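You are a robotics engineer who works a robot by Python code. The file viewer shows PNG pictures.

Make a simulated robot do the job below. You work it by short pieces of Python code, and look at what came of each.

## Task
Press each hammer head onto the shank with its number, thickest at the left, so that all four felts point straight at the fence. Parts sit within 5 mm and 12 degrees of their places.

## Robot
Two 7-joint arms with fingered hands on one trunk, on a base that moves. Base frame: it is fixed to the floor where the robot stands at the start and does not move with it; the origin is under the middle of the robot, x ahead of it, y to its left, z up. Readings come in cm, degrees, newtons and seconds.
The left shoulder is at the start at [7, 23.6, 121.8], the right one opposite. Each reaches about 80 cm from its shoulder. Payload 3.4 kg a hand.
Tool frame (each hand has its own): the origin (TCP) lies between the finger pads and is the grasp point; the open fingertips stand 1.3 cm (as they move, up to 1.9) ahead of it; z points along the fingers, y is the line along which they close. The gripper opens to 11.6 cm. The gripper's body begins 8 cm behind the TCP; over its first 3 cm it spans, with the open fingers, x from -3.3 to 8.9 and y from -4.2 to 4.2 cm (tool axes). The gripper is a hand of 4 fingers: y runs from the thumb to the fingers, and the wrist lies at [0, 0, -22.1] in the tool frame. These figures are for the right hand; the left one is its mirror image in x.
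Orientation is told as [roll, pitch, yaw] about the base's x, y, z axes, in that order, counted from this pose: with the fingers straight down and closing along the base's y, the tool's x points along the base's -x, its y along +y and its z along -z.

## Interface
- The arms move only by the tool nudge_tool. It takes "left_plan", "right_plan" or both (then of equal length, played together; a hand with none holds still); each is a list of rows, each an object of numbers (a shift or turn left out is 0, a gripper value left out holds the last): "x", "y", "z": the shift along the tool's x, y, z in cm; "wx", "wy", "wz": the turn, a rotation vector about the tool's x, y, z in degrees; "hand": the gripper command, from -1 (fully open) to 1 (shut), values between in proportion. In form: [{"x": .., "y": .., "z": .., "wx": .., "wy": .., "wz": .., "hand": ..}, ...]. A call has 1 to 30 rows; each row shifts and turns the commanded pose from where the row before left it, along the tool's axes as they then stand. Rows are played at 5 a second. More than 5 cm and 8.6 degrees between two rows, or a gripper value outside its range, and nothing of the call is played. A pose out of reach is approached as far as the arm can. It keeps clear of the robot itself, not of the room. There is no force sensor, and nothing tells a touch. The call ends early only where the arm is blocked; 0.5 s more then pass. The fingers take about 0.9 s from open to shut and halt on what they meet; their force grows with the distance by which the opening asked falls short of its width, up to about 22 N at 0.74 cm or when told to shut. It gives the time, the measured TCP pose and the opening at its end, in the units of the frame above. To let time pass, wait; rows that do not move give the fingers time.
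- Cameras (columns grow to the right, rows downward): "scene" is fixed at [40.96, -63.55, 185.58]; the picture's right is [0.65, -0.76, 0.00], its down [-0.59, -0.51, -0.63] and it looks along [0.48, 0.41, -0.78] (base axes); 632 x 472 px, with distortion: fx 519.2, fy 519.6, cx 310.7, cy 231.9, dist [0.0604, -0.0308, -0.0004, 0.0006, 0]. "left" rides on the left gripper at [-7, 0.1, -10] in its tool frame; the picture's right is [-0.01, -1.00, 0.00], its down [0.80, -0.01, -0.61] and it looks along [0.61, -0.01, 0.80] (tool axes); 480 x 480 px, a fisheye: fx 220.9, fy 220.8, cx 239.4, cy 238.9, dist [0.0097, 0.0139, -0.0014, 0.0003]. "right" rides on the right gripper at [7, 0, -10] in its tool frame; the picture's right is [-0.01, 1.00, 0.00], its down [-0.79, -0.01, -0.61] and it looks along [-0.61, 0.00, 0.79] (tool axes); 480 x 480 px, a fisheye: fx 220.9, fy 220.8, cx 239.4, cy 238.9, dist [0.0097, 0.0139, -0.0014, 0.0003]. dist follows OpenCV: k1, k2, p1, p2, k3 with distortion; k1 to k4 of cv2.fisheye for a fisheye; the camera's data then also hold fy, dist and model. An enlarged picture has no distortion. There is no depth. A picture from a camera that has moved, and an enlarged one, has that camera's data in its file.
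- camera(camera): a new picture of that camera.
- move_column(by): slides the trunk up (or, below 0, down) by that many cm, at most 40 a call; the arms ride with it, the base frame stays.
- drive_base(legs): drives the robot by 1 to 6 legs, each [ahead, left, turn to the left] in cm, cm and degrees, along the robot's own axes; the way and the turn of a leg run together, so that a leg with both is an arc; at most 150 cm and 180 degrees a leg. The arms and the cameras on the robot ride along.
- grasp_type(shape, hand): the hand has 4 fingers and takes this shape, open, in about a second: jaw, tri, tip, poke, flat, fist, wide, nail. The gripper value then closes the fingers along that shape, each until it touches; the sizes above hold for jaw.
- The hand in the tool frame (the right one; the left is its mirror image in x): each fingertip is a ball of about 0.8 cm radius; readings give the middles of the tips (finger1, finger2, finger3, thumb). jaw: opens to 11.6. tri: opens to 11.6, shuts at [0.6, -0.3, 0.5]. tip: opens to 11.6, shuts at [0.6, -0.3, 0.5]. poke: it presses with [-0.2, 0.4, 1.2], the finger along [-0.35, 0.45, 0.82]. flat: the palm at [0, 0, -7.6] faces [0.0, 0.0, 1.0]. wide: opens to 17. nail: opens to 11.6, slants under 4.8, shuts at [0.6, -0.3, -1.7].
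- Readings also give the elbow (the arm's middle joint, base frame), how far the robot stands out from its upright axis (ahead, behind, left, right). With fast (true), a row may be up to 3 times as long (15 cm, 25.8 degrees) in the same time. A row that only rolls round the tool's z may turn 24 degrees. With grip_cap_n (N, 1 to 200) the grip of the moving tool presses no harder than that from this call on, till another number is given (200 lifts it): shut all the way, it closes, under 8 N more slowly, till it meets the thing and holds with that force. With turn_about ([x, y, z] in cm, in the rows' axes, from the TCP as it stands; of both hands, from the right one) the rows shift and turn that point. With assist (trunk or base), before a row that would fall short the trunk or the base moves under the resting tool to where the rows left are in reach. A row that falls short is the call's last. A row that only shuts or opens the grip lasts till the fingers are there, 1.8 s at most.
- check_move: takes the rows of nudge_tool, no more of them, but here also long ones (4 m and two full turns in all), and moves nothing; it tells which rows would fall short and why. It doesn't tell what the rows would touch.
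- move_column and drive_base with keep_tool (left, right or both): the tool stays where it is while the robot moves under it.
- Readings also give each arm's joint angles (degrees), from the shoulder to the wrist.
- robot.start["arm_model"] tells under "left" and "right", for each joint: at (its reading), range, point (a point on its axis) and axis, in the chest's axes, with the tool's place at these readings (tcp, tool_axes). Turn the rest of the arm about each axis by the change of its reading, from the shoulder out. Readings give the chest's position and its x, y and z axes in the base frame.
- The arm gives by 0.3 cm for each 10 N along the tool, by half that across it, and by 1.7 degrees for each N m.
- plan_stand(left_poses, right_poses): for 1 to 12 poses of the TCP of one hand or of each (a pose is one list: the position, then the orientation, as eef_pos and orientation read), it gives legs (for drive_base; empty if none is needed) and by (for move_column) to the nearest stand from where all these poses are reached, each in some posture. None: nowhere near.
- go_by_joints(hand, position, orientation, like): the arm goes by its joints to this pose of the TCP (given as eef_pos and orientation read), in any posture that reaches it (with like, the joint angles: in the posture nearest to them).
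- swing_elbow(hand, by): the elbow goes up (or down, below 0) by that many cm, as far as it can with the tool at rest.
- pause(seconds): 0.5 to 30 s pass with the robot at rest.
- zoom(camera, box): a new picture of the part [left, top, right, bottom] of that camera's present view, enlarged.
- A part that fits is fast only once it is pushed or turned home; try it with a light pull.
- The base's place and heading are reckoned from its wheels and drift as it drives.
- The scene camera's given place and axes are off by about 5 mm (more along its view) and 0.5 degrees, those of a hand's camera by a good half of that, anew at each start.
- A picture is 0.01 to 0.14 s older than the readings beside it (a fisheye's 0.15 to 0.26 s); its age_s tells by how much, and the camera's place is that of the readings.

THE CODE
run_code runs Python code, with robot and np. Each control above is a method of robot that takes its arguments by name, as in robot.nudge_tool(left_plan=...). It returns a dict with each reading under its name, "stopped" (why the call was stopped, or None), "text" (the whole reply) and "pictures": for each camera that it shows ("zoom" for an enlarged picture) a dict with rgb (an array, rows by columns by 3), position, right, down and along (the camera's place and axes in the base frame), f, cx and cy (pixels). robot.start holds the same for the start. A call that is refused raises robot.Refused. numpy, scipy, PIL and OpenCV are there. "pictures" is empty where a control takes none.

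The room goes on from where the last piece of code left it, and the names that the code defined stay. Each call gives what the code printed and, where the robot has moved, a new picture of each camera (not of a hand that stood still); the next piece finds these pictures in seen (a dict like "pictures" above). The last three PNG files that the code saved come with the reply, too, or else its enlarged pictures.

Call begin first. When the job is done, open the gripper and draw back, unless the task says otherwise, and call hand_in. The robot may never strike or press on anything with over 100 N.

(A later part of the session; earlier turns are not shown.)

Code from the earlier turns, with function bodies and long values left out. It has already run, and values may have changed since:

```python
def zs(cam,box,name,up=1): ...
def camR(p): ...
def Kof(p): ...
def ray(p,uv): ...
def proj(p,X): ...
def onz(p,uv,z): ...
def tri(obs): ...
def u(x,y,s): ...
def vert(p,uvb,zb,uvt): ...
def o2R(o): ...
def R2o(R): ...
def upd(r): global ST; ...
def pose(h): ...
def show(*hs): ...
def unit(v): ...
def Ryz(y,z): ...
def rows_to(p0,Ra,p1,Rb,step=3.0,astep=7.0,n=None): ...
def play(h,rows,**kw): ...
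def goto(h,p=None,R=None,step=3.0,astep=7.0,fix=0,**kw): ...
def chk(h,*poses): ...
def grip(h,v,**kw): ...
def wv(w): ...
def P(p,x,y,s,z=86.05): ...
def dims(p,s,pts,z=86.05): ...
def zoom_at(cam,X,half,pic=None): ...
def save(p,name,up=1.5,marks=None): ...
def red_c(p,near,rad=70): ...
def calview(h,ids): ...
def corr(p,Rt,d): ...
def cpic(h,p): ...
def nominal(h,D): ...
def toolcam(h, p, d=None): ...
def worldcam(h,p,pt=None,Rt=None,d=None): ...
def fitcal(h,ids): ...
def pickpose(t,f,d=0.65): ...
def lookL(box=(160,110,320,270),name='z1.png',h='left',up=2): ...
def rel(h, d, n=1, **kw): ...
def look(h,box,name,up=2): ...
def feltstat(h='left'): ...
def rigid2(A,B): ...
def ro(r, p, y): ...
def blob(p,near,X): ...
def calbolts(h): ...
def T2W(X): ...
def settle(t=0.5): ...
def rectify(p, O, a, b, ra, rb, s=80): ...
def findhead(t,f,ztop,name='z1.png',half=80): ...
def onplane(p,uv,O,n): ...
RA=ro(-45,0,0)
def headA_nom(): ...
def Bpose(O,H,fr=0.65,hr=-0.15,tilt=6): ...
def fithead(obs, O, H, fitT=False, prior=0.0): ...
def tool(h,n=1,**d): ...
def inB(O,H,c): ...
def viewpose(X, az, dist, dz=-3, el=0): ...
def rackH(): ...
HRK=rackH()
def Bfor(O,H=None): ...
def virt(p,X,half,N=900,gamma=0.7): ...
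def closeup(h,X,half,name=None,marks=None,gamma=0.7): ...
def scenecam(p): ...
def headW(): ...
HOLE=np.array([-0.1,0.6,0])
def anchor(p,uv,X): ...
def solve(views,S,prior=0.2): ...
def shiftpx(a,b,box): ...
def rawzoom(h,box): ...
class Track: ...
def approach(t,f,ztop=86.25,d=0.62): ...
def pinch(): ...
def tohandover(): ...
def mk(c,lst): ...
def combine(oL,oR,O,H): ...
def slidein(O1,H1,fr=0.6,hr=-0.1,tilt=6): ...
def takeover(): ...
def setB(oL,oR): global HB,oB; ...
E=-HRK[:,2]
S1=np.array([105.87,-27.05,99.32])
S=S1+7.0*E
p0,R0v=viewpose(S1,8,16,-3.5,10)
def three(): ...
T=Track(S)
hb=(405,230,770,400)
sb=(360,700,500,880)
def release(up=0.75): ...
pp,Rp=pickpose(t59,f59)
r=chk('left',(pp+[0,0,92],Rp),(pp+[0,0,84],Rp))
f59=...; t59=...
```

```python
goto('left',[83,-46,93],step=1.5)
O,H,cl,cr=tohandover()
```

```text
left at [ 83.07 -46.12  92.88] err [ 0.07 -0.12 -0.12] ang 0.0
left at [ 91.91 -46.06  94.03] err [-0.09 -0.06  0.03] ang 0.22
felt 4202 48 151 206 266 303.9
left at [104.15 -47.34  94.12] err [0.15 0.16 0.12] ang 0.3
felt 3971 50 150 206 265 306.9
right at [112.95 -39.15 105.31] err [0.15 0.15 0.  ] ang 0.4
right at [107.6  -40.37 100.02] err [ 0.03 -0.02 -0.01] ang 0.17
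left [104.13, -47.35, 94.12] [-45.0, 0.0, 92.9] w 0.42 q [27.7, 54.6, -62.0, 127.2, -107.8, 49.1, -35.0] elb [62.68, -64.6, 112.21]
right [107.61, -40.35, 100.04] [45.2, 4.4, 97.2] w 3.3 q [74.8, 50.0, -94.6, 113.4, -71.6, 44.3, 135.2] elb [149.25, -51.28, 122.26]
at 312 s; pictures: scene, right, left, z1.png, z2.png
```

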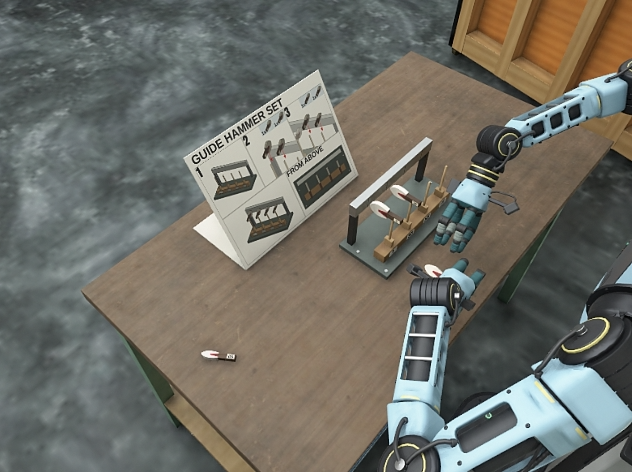

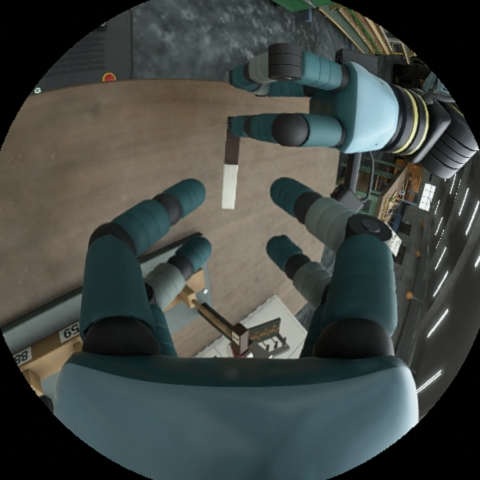

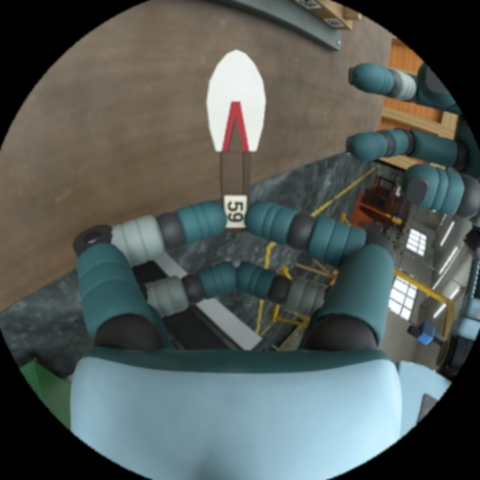

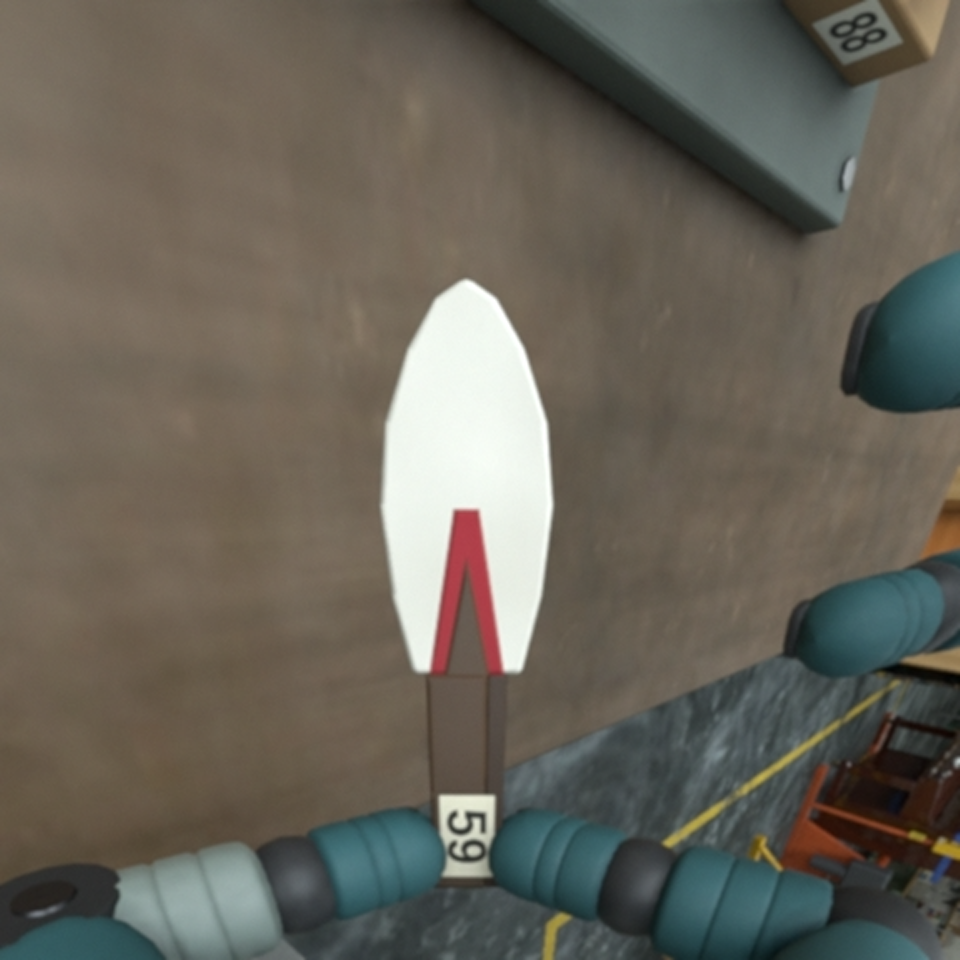

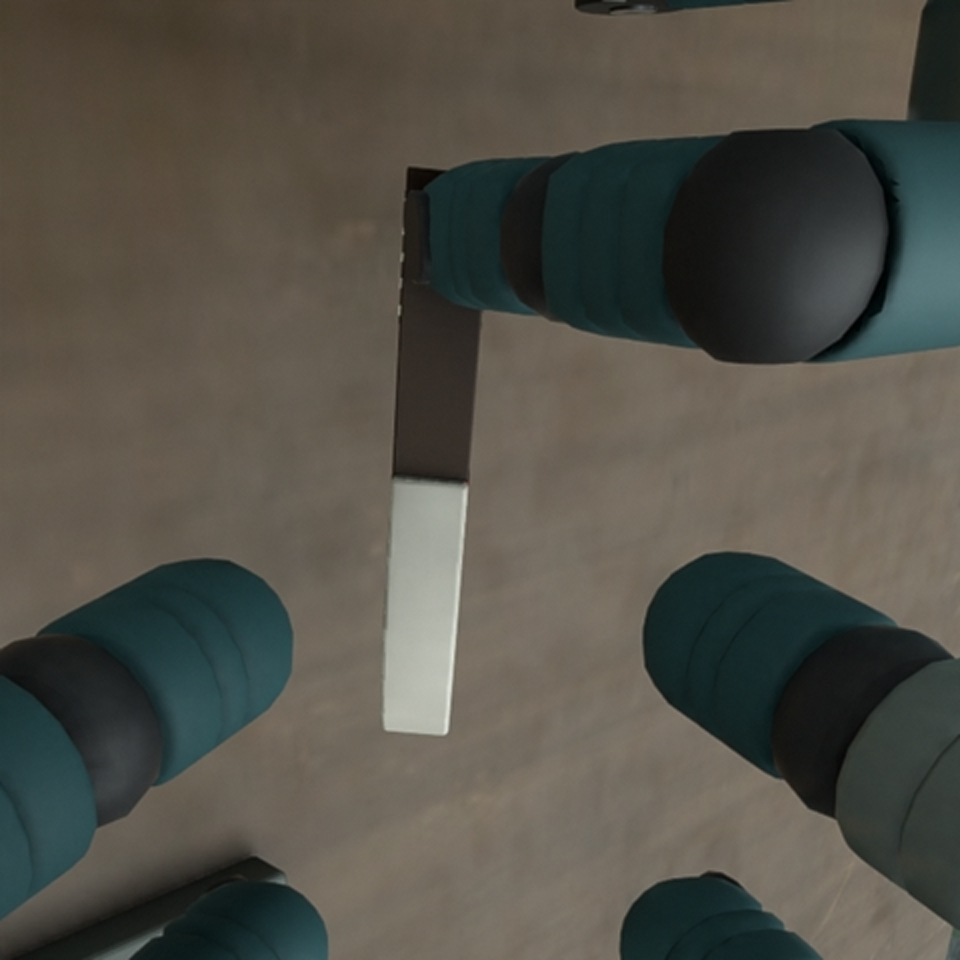

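```python
oL=mk(cl,[((3.3,.16,1),(454,510)),((3.3,-.16,1),(478,510)),((1.3,.53,1),(431,673)),((1.3,-.53,1),(503,673)),((3.33,1.1,1),(381,507)),((3.33,-1.1,1),(554,506)),((5.33,0,1),(466,278)),((-.55,.47,1),(438,795)),((-.55,-.47,1),(496,795)),((-2.09,.47,1),(442,878)),((-2.09,-.47,1),(493,878))])
oR=mk(cr,[((-2.3,-.6,-1),(408,167)),((1.3,-.79,-1),(392,479)),((1.3,-.79,1),(469,484)),((5.2,-.33,-1),(382,732)),((5.2,-.33,1),(448,736))])
O1,H1=combine(oL,oR,O,H)
cl,cr=slidein(O1,H1,fr=0.6,hr=-0.05)
```

```text
shift(f,h,n) [-0.08  0.04  0.01] rot [-0.21  6.15  0.24] T 1.0 res [0.02 0.02 0.02 0.03 0.02 0.02 0.02 0.01 0.01 0.02 0.01] sd [0.03 0.01 0.03 3.74 0.92 0.31]
shift(f,h,n) [-0.22 -0.25 -0.41] rot [-0.95 -0.55 -0.32] T 1.0 res [0.01 0.02 0.02 0.02 0.01] sd [0.11 0.03 0.12 2.4  0.29 1.27]
droop 5.599740708970747 6.1516848138618965 L-R [0.15 0.29 0.41]
right at [106.8  -40.9   98.47] err [-0.23 -0.09 -0.02] ang 0.4
right at [105.33 -41.14  96.8 ] err [0.06 0.03 0.05] ang 0.37
[ 0.11  0.09 -0.11]
at 316 s; pictures: scene, right, z1.png, z2.png
```

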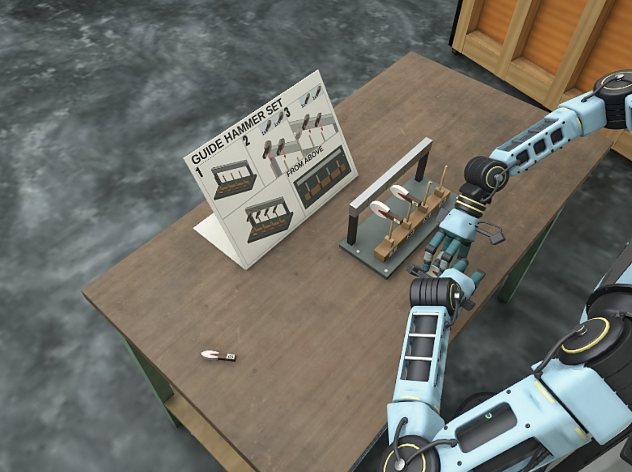

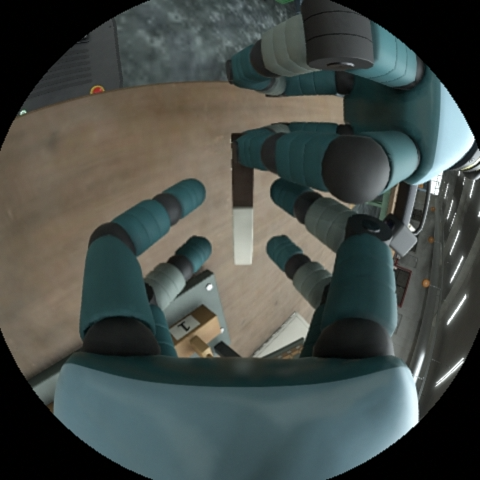

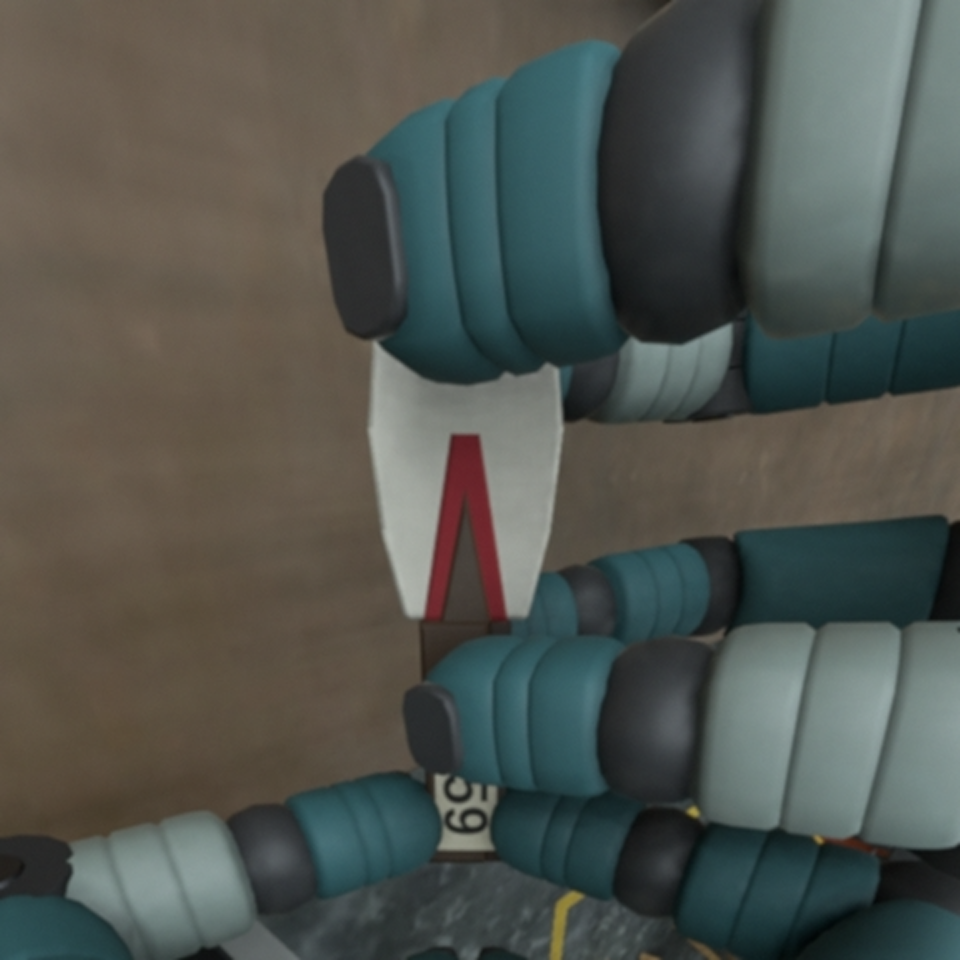

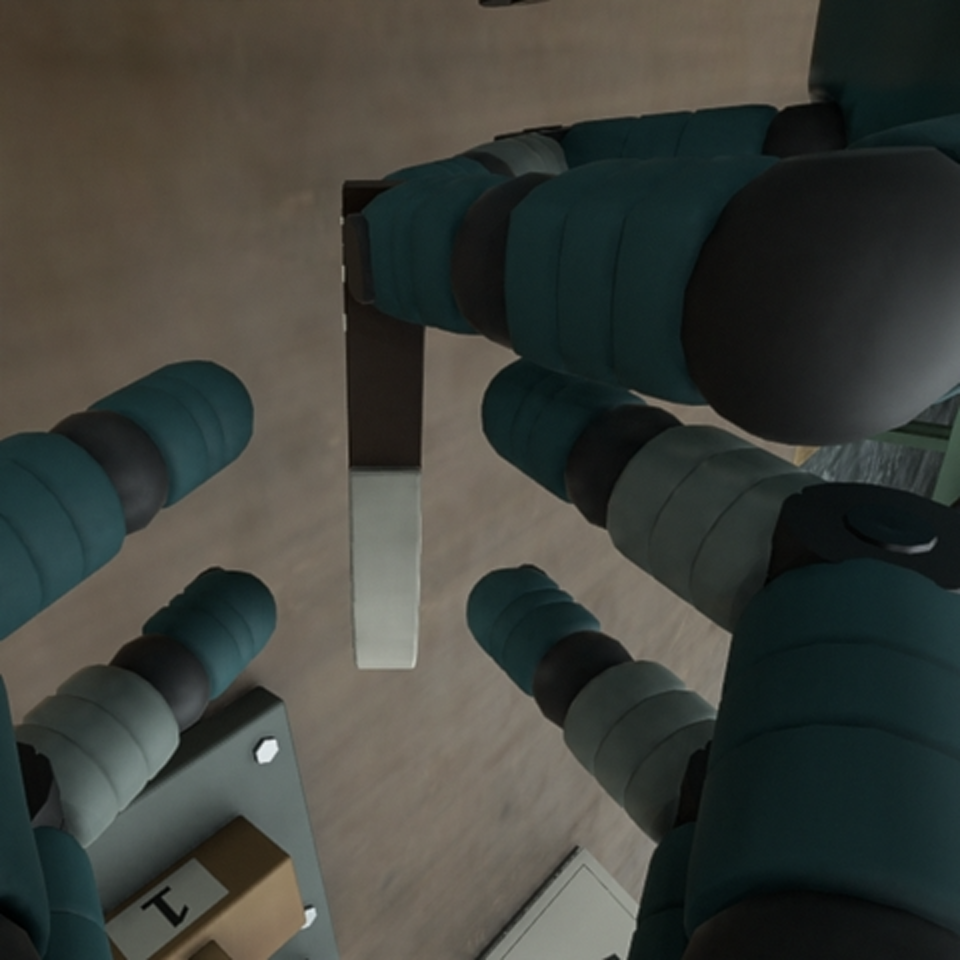

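```python
tool('right',y=0.24,z=0.22); settle()
look('right',(150,110,370,330),'z3.png',1.5)
cl,cr=takeover()
```

```text
right [103.32, -41.43, 94.87] [45.2, 8.2, 93.3] w 3.3 [[1.89, 2.4, 0.48], [-1.86, 2.41, 0.44], [-1.93, -2.37, 0.45], [1.91, -2.44, 0.41]]
right width 0.92 [[1.83, 1.03, 0.38], [-1.9, 1.05, 0.47], [-1.86, -1.08, 0.53], [1.91, -1.18, 0.43]]
right width 0.9 [[1.9, 1.04, 0.34], [-1.89, 0.98, 0.35], [-1.96, -0.98, 0.44], [1.91, -0.97, 0.3]]
gaps [np.float64(2.01), np.float64(1.96)]
left width 2.78 [[-1.85, 2.26, -1.77], [1.93, 2.06, -1.81], [1.85, -2.05, -1.68], [-1.82, -2.25, -1.62]]
left [103.34, -48.88, 94.72] [-45.1, -0.1, 92.4] w 2.79 [[-1.85, 2.26, -1.77], [1.93, 2.06, -1.81], [1.94, -2.22, -1.85], [-1.82, -2.25, -1.62]]
left [98.99, -49.21, 98.94] [-45.1, -0.1, 92.4] w 2.79 [[-1.85, 2.26, -1.77], [1.93, 2.06, -1.81], [1.94, -2.22, -1.85], [-1.82, -2.25, -1.62]]
at 325 s; pictures: scene, right, left, z3.png, z1.png, z2.png
```

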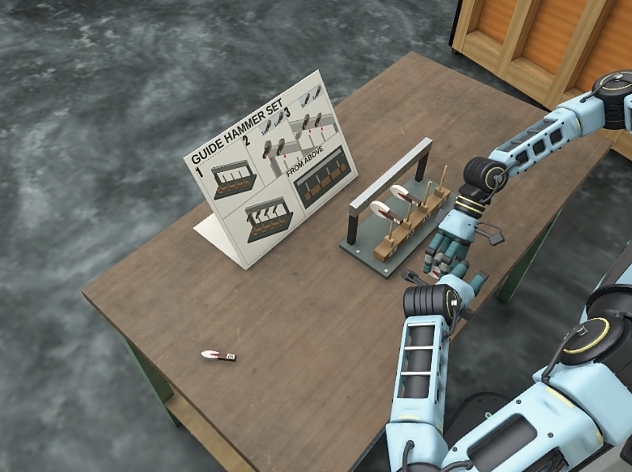

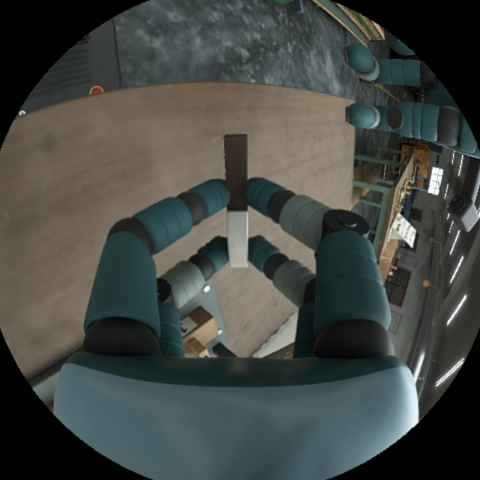

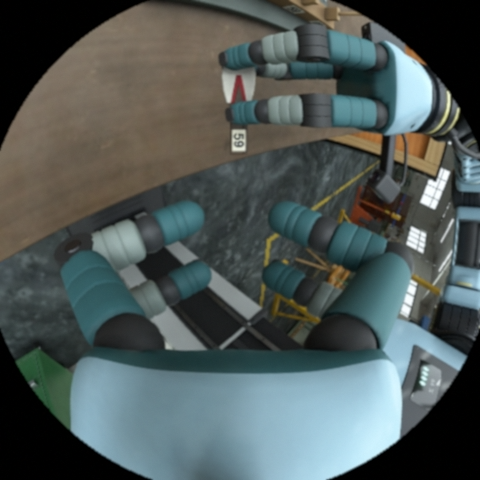

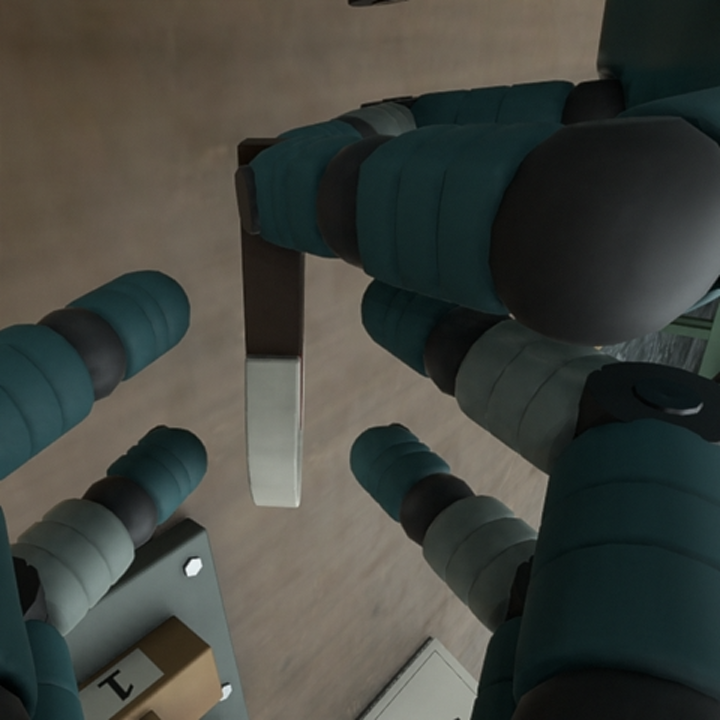

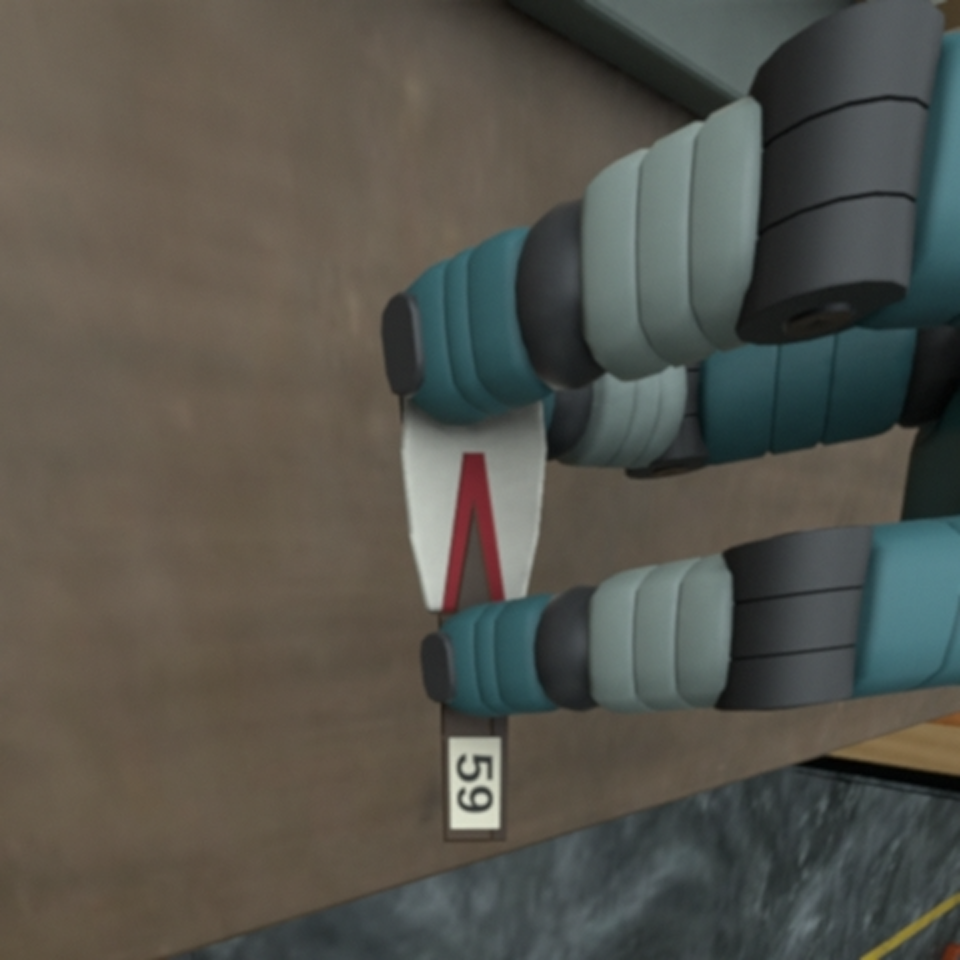

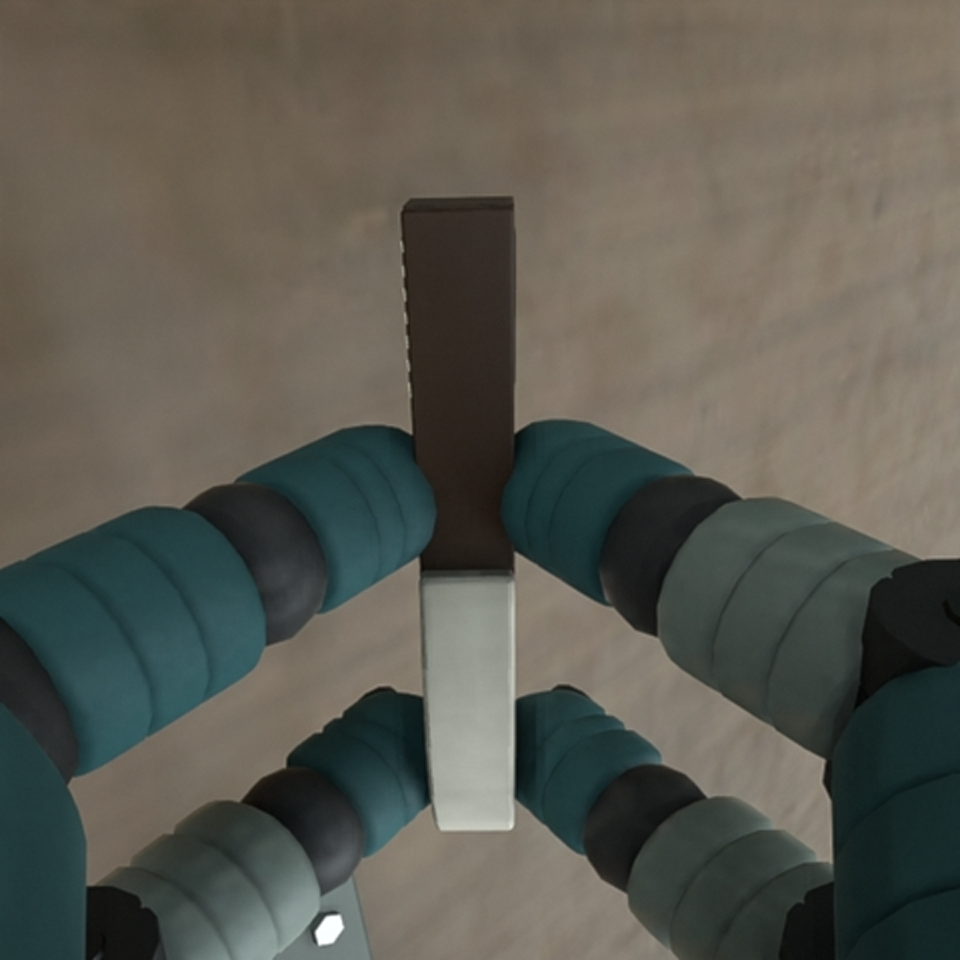

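```python
oL=mk(cl,[((3.3,.16,1),(464,453)),((3.3,-.16,1),(484,453)),((1.3,.53,1),(442,611)),((3.33,1.1,1),(401,451)),((3.33,-1.1,1),(546,451)),((-.55,.47,1),(447,737)),((-.55,-.47,1),(502,737)),((-2.09,.47,1),(450,829)),((-2.09,-.47,1),(500,829))])
oR=mk(cr,[((-2.3,-.6,-1),(401,211)),((-2.3,-.6,1),(513,209)),((-2.3,.6,-1),(410,199)),((-2.3,.6,1),(512,197)),((1.3,-.79,-1),(420,577)),((1.3,-.79,1),(515,576)),((5.2,-.33,-1),(437,830)),((5.2,-.33,1),(513,829))])
setB(oL,oR)
S=S1+14.0*E
goto('left',[90,-46,99],RA)
pb,Rb=Bfor(S+[0,0,1.6]-0.1*HRK[:,0]+0.2*HRK[:,2]); print(pb,R2o(Rb))
goto('right',[114,-40,107],Rb); goto('right',pb+[0,0,5],Rb)
for az in (35,45):
    p,R=viewpose(S,az,17,-3.5,10); chk('left',(p0+[-5,-5,3],R0v),(p,R))
```

```text
shift(f,h,n) [0.14 0.26 0.32] rot [0.33 1.01 0.13] T 1.0 res [0.01 0.   0.01 0.02 0.01 0.02 0.02 0.   0.01] sd [0.06 0.01 0.06 2.8  2.18 0.25]
shift(f,h,n) [-0.01 -0.04  0.05] rot [ 0.49 -0.51 -0.11] T 1.0 res [0.02 0.01 0.02 0.02 0.02 0.03 0.01 0.01] sd [0.05 0.02 0.05 1.14 0.21 0.65]
O in B [2.41 0.22 0.58] f [-0.99 -0.02 -0.1 ] h [-0.1   0.01  0.99] tilt -5.58
O in B [ 2.59 -0.05  0.3 ] f [-0.99  0.01 -0.1 ] h [-0.1   0.01  0.99] tilt -5.82
[ 2.5  -0.05  0.44]
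left at [ 90.11 -46.02  99.11] err [ 0.11 -0.02  0.11] ang 0.41
[119.48 -23.87 101.11] [-0.58  5.82 92.62]
right at [113.88 -40.02 107.14] err [-0.12 -0.02  0.14] ang 0.26
right at [119.62 -24.06 106.  ] err [ 0.14 -0.19 -0.11] ang 0.22
every row is in reach
left fingertips at the last pose, as now bent (base frame): [[116.0, -35.7, 94.9], [118.4, -38.8, 95.0], [119.0, -38.3, 99.2], [116.7, -35.2, 99.2]]
every row is in reach
left fingertips at the last pose, as now bent (base frame): [[117.7, -36.3, 94.9], [120.5, -38.8, 95.0], [121.1, -38.3, 99.2], [118.3, -35.7, 99.2]]
at 331 s; pictures: scene, right, left
```

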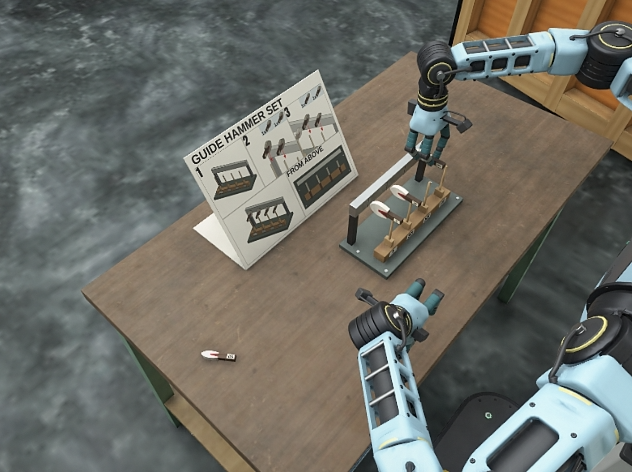

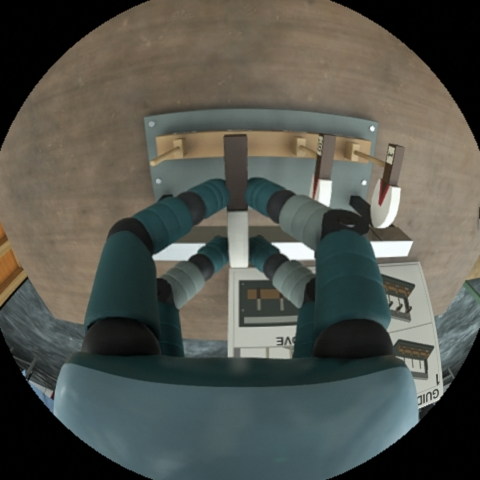

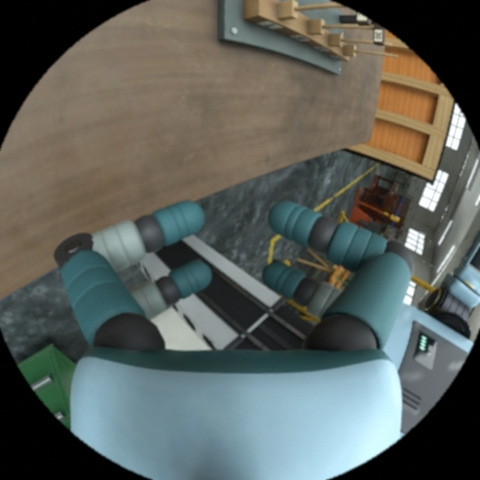

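```python
p,R=viewpose(S,45,17,-3.5,10)
goto('left',p0+[-5,-6,3],R0v); goto('left',p,R)
goto('right',pb,Rb,step=1.2); settle(3)
v2,v3,cr=three(); show()
```

```text
left at [ 96.66 -41.19  99.57] err [ 0.05 -0.13 -0.04] ang 0.22
left at [120.56 -35.95  96.64] err [-0.04  0.02 -0.15] ang 0.24
right at [119.38 -23.92 101.34] err [-0.1  -0.05  0.23] ang 0.09
left [120.56, -35.91, 96.68] [-79.9, 0.0, 137.3] w 2.79 q [29.2, 20.1, -82.8, 102.4, -45.7, -35.3, -98.8] elb [76.65, -60.03, 104.7]
right [119.41, -23.93, 101.36] [-0.7, 6.0, 92.6] w 0.89 q [92.8, 24.5, -103.0, 69.0, -79.7, 84.7, 133.2] elb [138.74, -44.55, 128.47]
at 340 s; pictures: scene, right, left, z1.png, z2.png, z3.png
```

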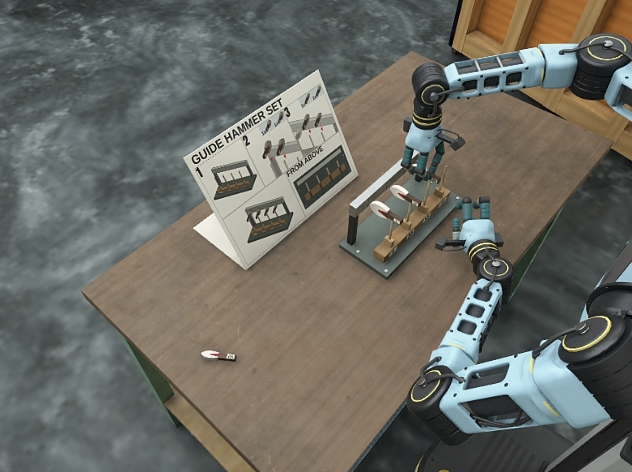

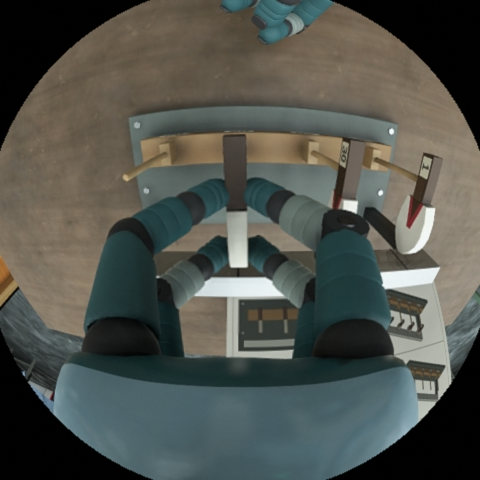

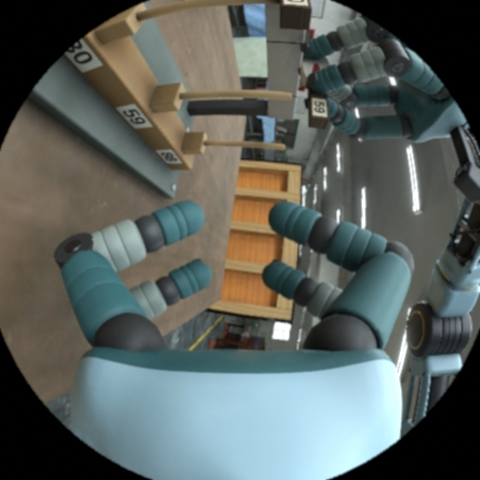

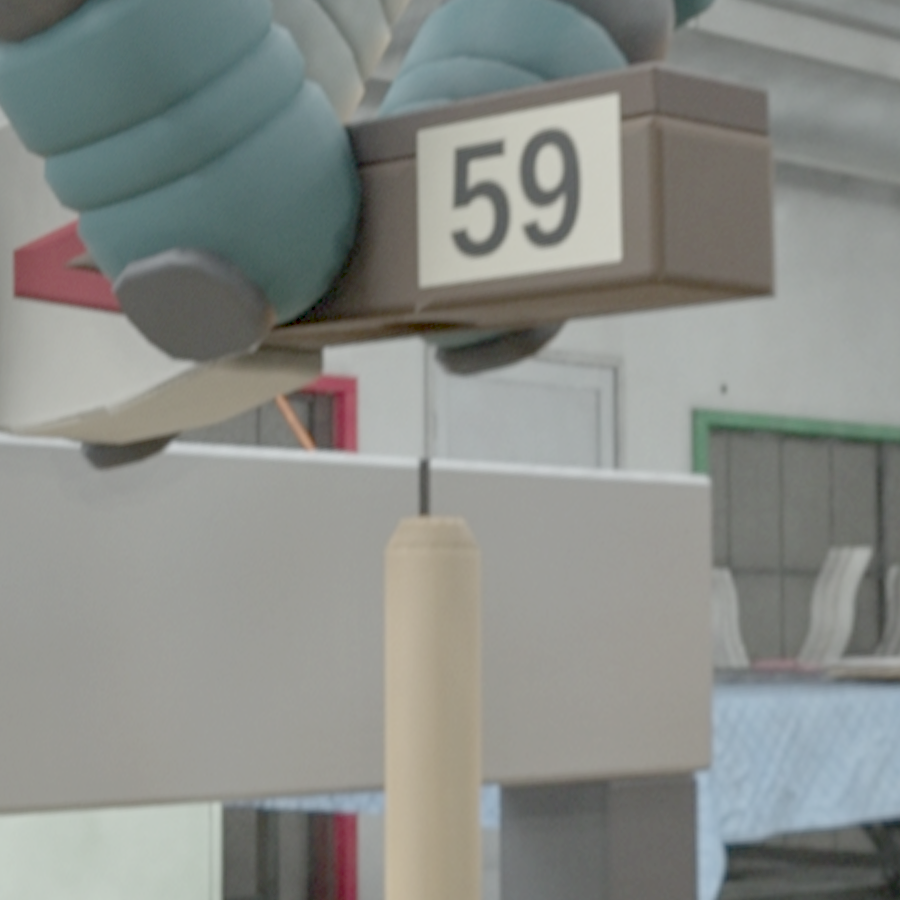

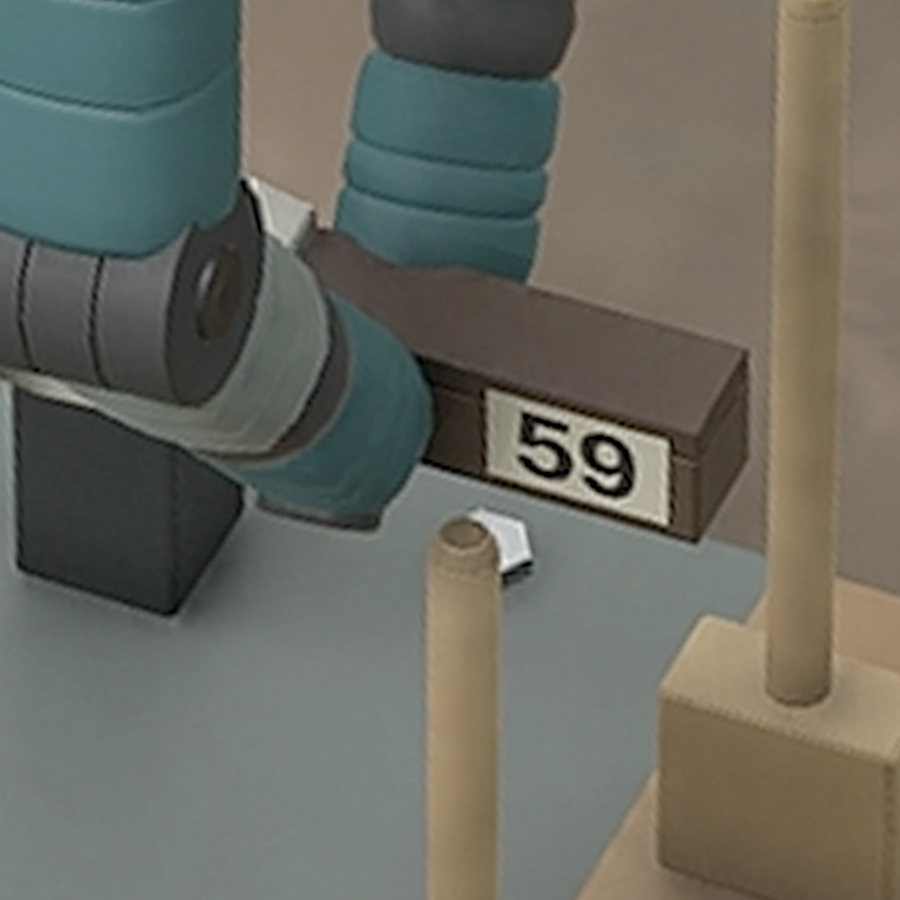

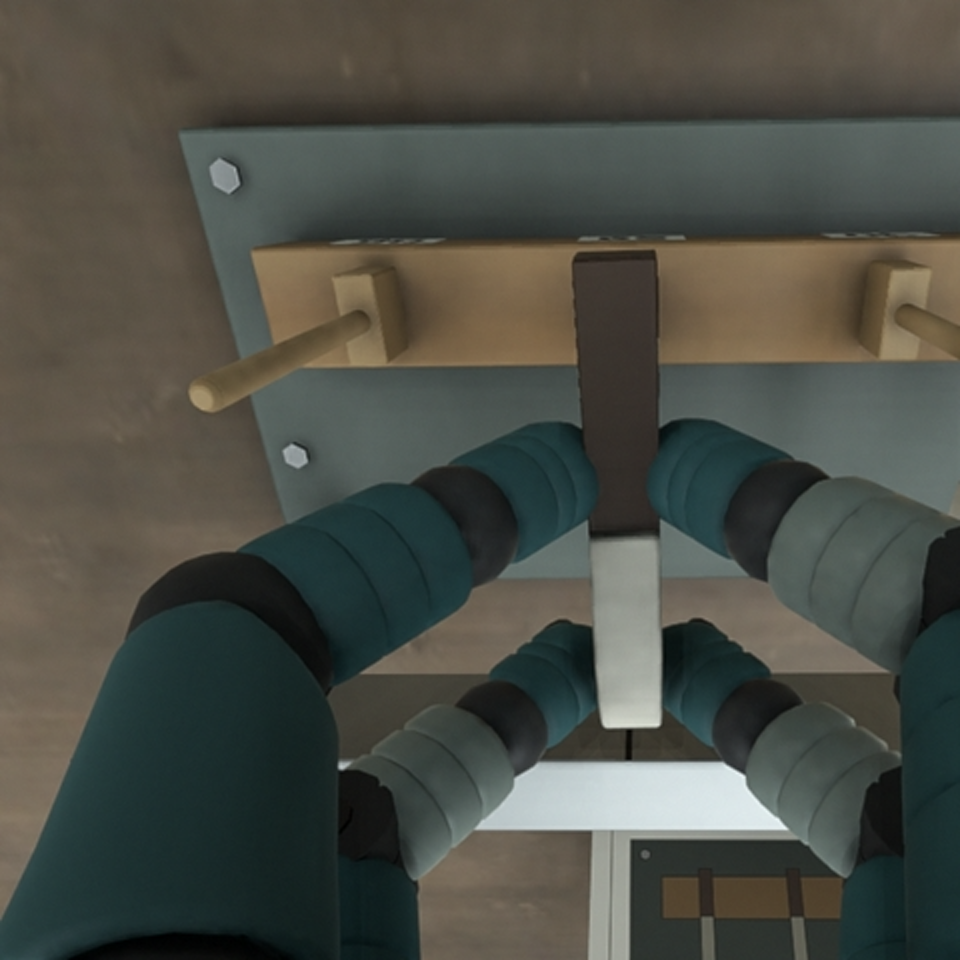

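```python
V2=(v2,(433,518),[((-2.3,-.6,1),(655,63)),((-2.3,.6,1),(660,282)),((-2.3,.6,-1),(774,294)),((-2.3,-.6,-1),(768,91)),((-.55,.47,1),(419,288)),((-.55,-.47,1),(416,130)),((-2.09,.47,1),(623,261)),((-2.09,-.47,1),(619,92)),((-.1,.6,0),(428,326))])
V3=(v3,(463,534),[((-2.3,-.6,1),(695,436)),((-2.3,.6,1),(695,543)),((-2.3,-.6,-1),(748,350)),((-2.3,.6,-1),(749,455)),((-.55,-.47,1),(487,389)),((-.55,.47,1),(487,474)),((-2.09,-.47,1),(668,442)),((-2.09,.47,1),(668,526))])
e,Hv=solve([V2,V3],S)
O,H=headW()
oR=mk(cr,[((-2.3,-.6,-1),(572,262)),((-2.3,-.6,1),(657,260)),((1.3,-.79,-1),(589,537)),((1.3,-.79,1),(660,535)),((5.2,-.33,-1),(602,727)),((5.2,-.33,1),(661,726))])
OR,HR=fithead(oR,O,H,prior=0.2); hole=OR+HR@HOLE
tip2=onz(cr,u(203,396,2),hole[2]+e[1]); base2=onz(cr,u(359,322,2),hole[2]+e[1]-8.0); base0=onz(cr,u(906,316,2),hole[2]+e[1]-8.0)
er=unit(base2-base0); print(er,np.linalg.norm(base2-base0))
print('by tip',HRK.T@(hole-(tip2-7.0*er)),'by bases',HRK.T@(hole-(base2+base0)/2))
```

```text
shift(f,h,n) [ 0.25  0.04 -0.19] rot [-1.32 -1.01  0.55] T 1.0 res [0.04 0.03 0.07 0.07 0.03 0.03 0.01 0.02 0.03 0.02 0.04 0.01 0.03 0.02 0.02 0.04 0.05] sd [0.02 0.01 0.02 0.84 0.64 0.52]
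bore - tip (f,h,n) [-0.02 -1.22  0.07] rot vs rack (f,h,n) [-1.44 -1.01  0.74]
shift(f,h,n) [-0.06 -0.03 -0.08] rot [-0.77 -0.37 -0.02] T 1.0 res [0.02 0.02 0.02 0.02 0.03 0.03] sd [0.03 0.03 0.1  2.27 0.24 0.87]
[1.   0.05 0.  ] 14.12128639594637
by tip [ 0.03 -1.22  0.03] by bases [-0.07 -9.22  0.  ]
at 340 s; pictures: none, as the robot has not moved
```

```python
rel('right',HRK@np.array([0,0.88,-0.03]),n=3); settle(1)
v2,v3,cr=three()
```

```text
right [119.6, -23.66, 100.49] [-0.7, 6.0, 92.6] w 0.89 [[1.92, 0.92, 0.43], [-1.89, 0.98, 0.35], [-1.96, -0.98, 0.44], [1.81, -1.16, 0.32]]
at 342 s; pictures: scene, right, z1.png, z2.png, z3.png
```

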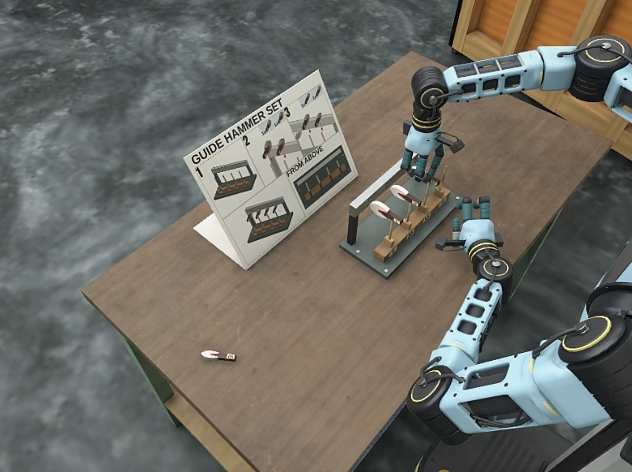

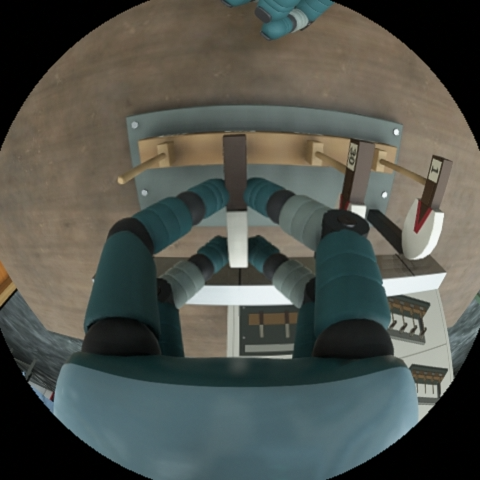

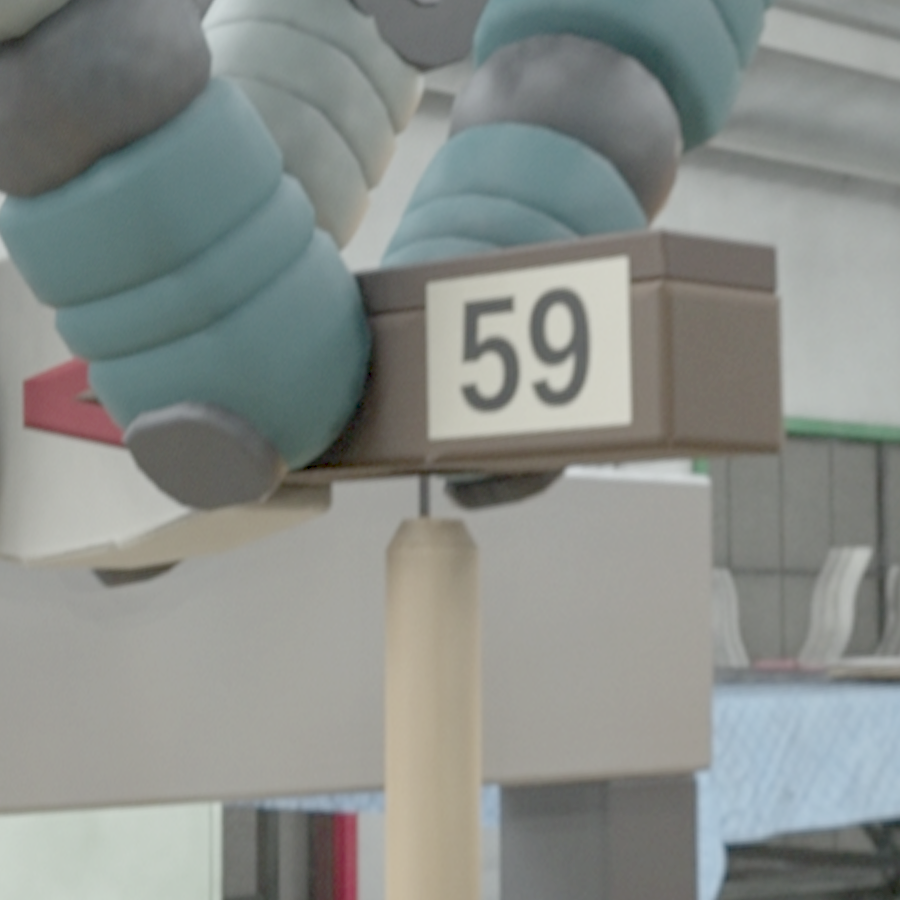

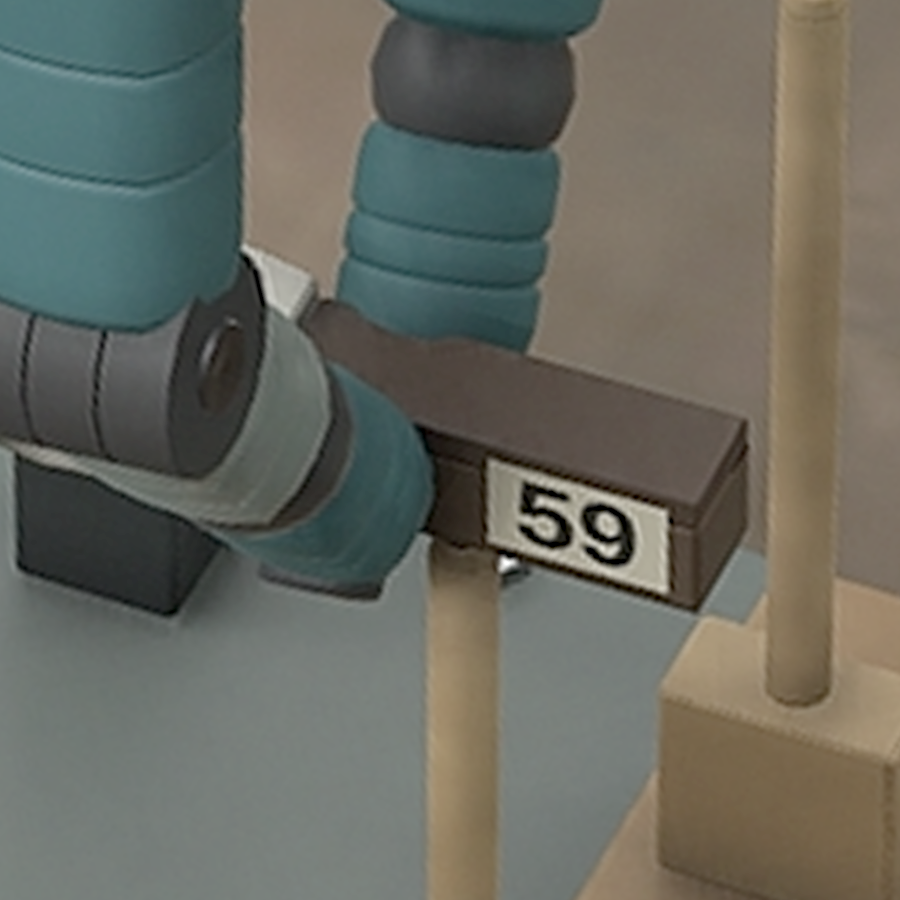

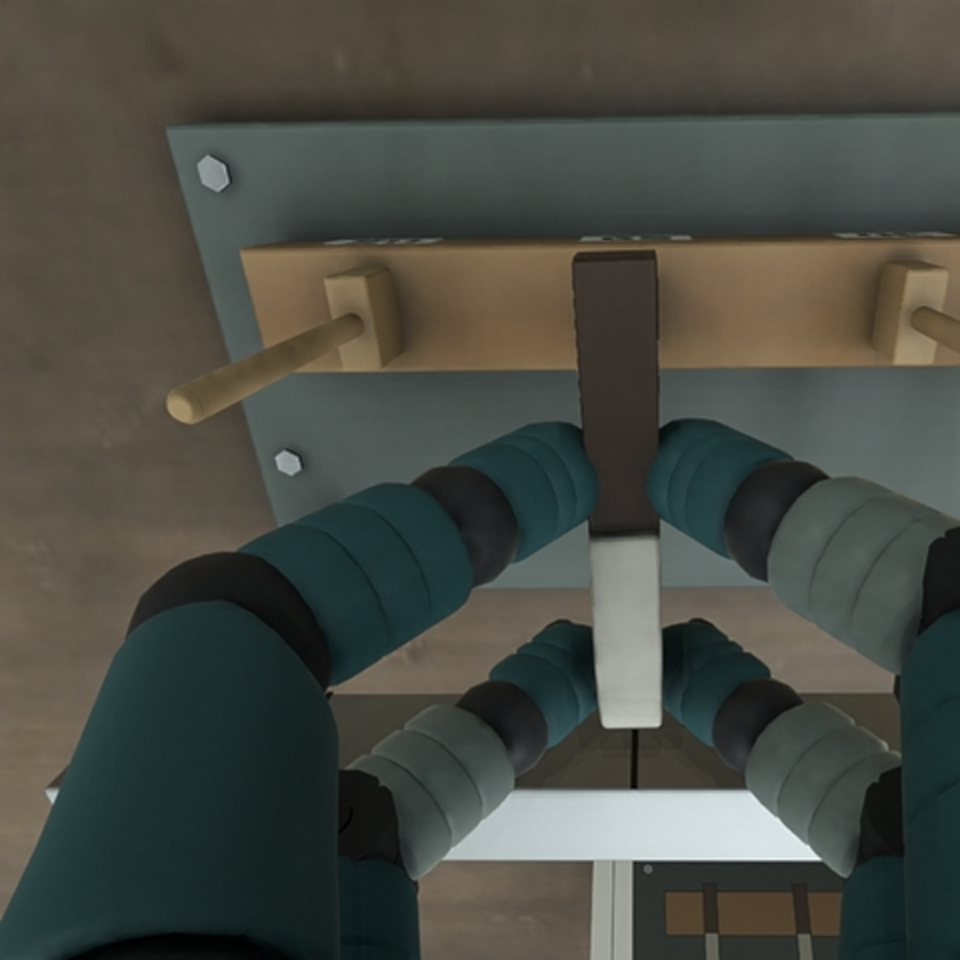

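```python
T=Track(S); hb=(415,215,785,390); sb=(360,700,500,880)
for k in range(3):
    rel('right',np.array([0,0,-0.27])+(0.04*HRK[:,2] if k==0 else 0)); settle(); v=T.step(hb,sb)
T.sheet('z1.png')
```

```text
right [119.53, -23.82, 100.24] [-0.7, 6.0, 92.6] w 0.89 [[1.92, 0.92, 0.43], [-1.89, 0.98, 0.35], [-1.96, -0.98, 0.44], [1.81, -1.16, 0.32]]
   head moved right -0.08 down 0.32 (match 0.99); background 0.00 0.00
right [119.43, -23.84, 100.07] [-0.7, 6.0, 92.6] w 0.89 [[1.92, 0.92, 0.43], [-1.89, 0.98, 0.35], [-1.96, -0.98, 0.44], [1.81, -1.16, 0.32]]
   head moved right -0.04 down 0.49 (match 0.99); background 0.00 0.00
right [119.44, -23.82, 99.73] [-0.7, 6.2, 92.7] w 0.9 [[1.92, 0.92, 0.43], [-1.89, 0.98, 0.35], [-1.96, -0.98, 0.44], [1.81, -1.16, 0.32]]
   head moved right -0.07 down 0.62 (match 0.99); background -0.01 0.02
at 345 s; pictures: scene, right, z1.png
```

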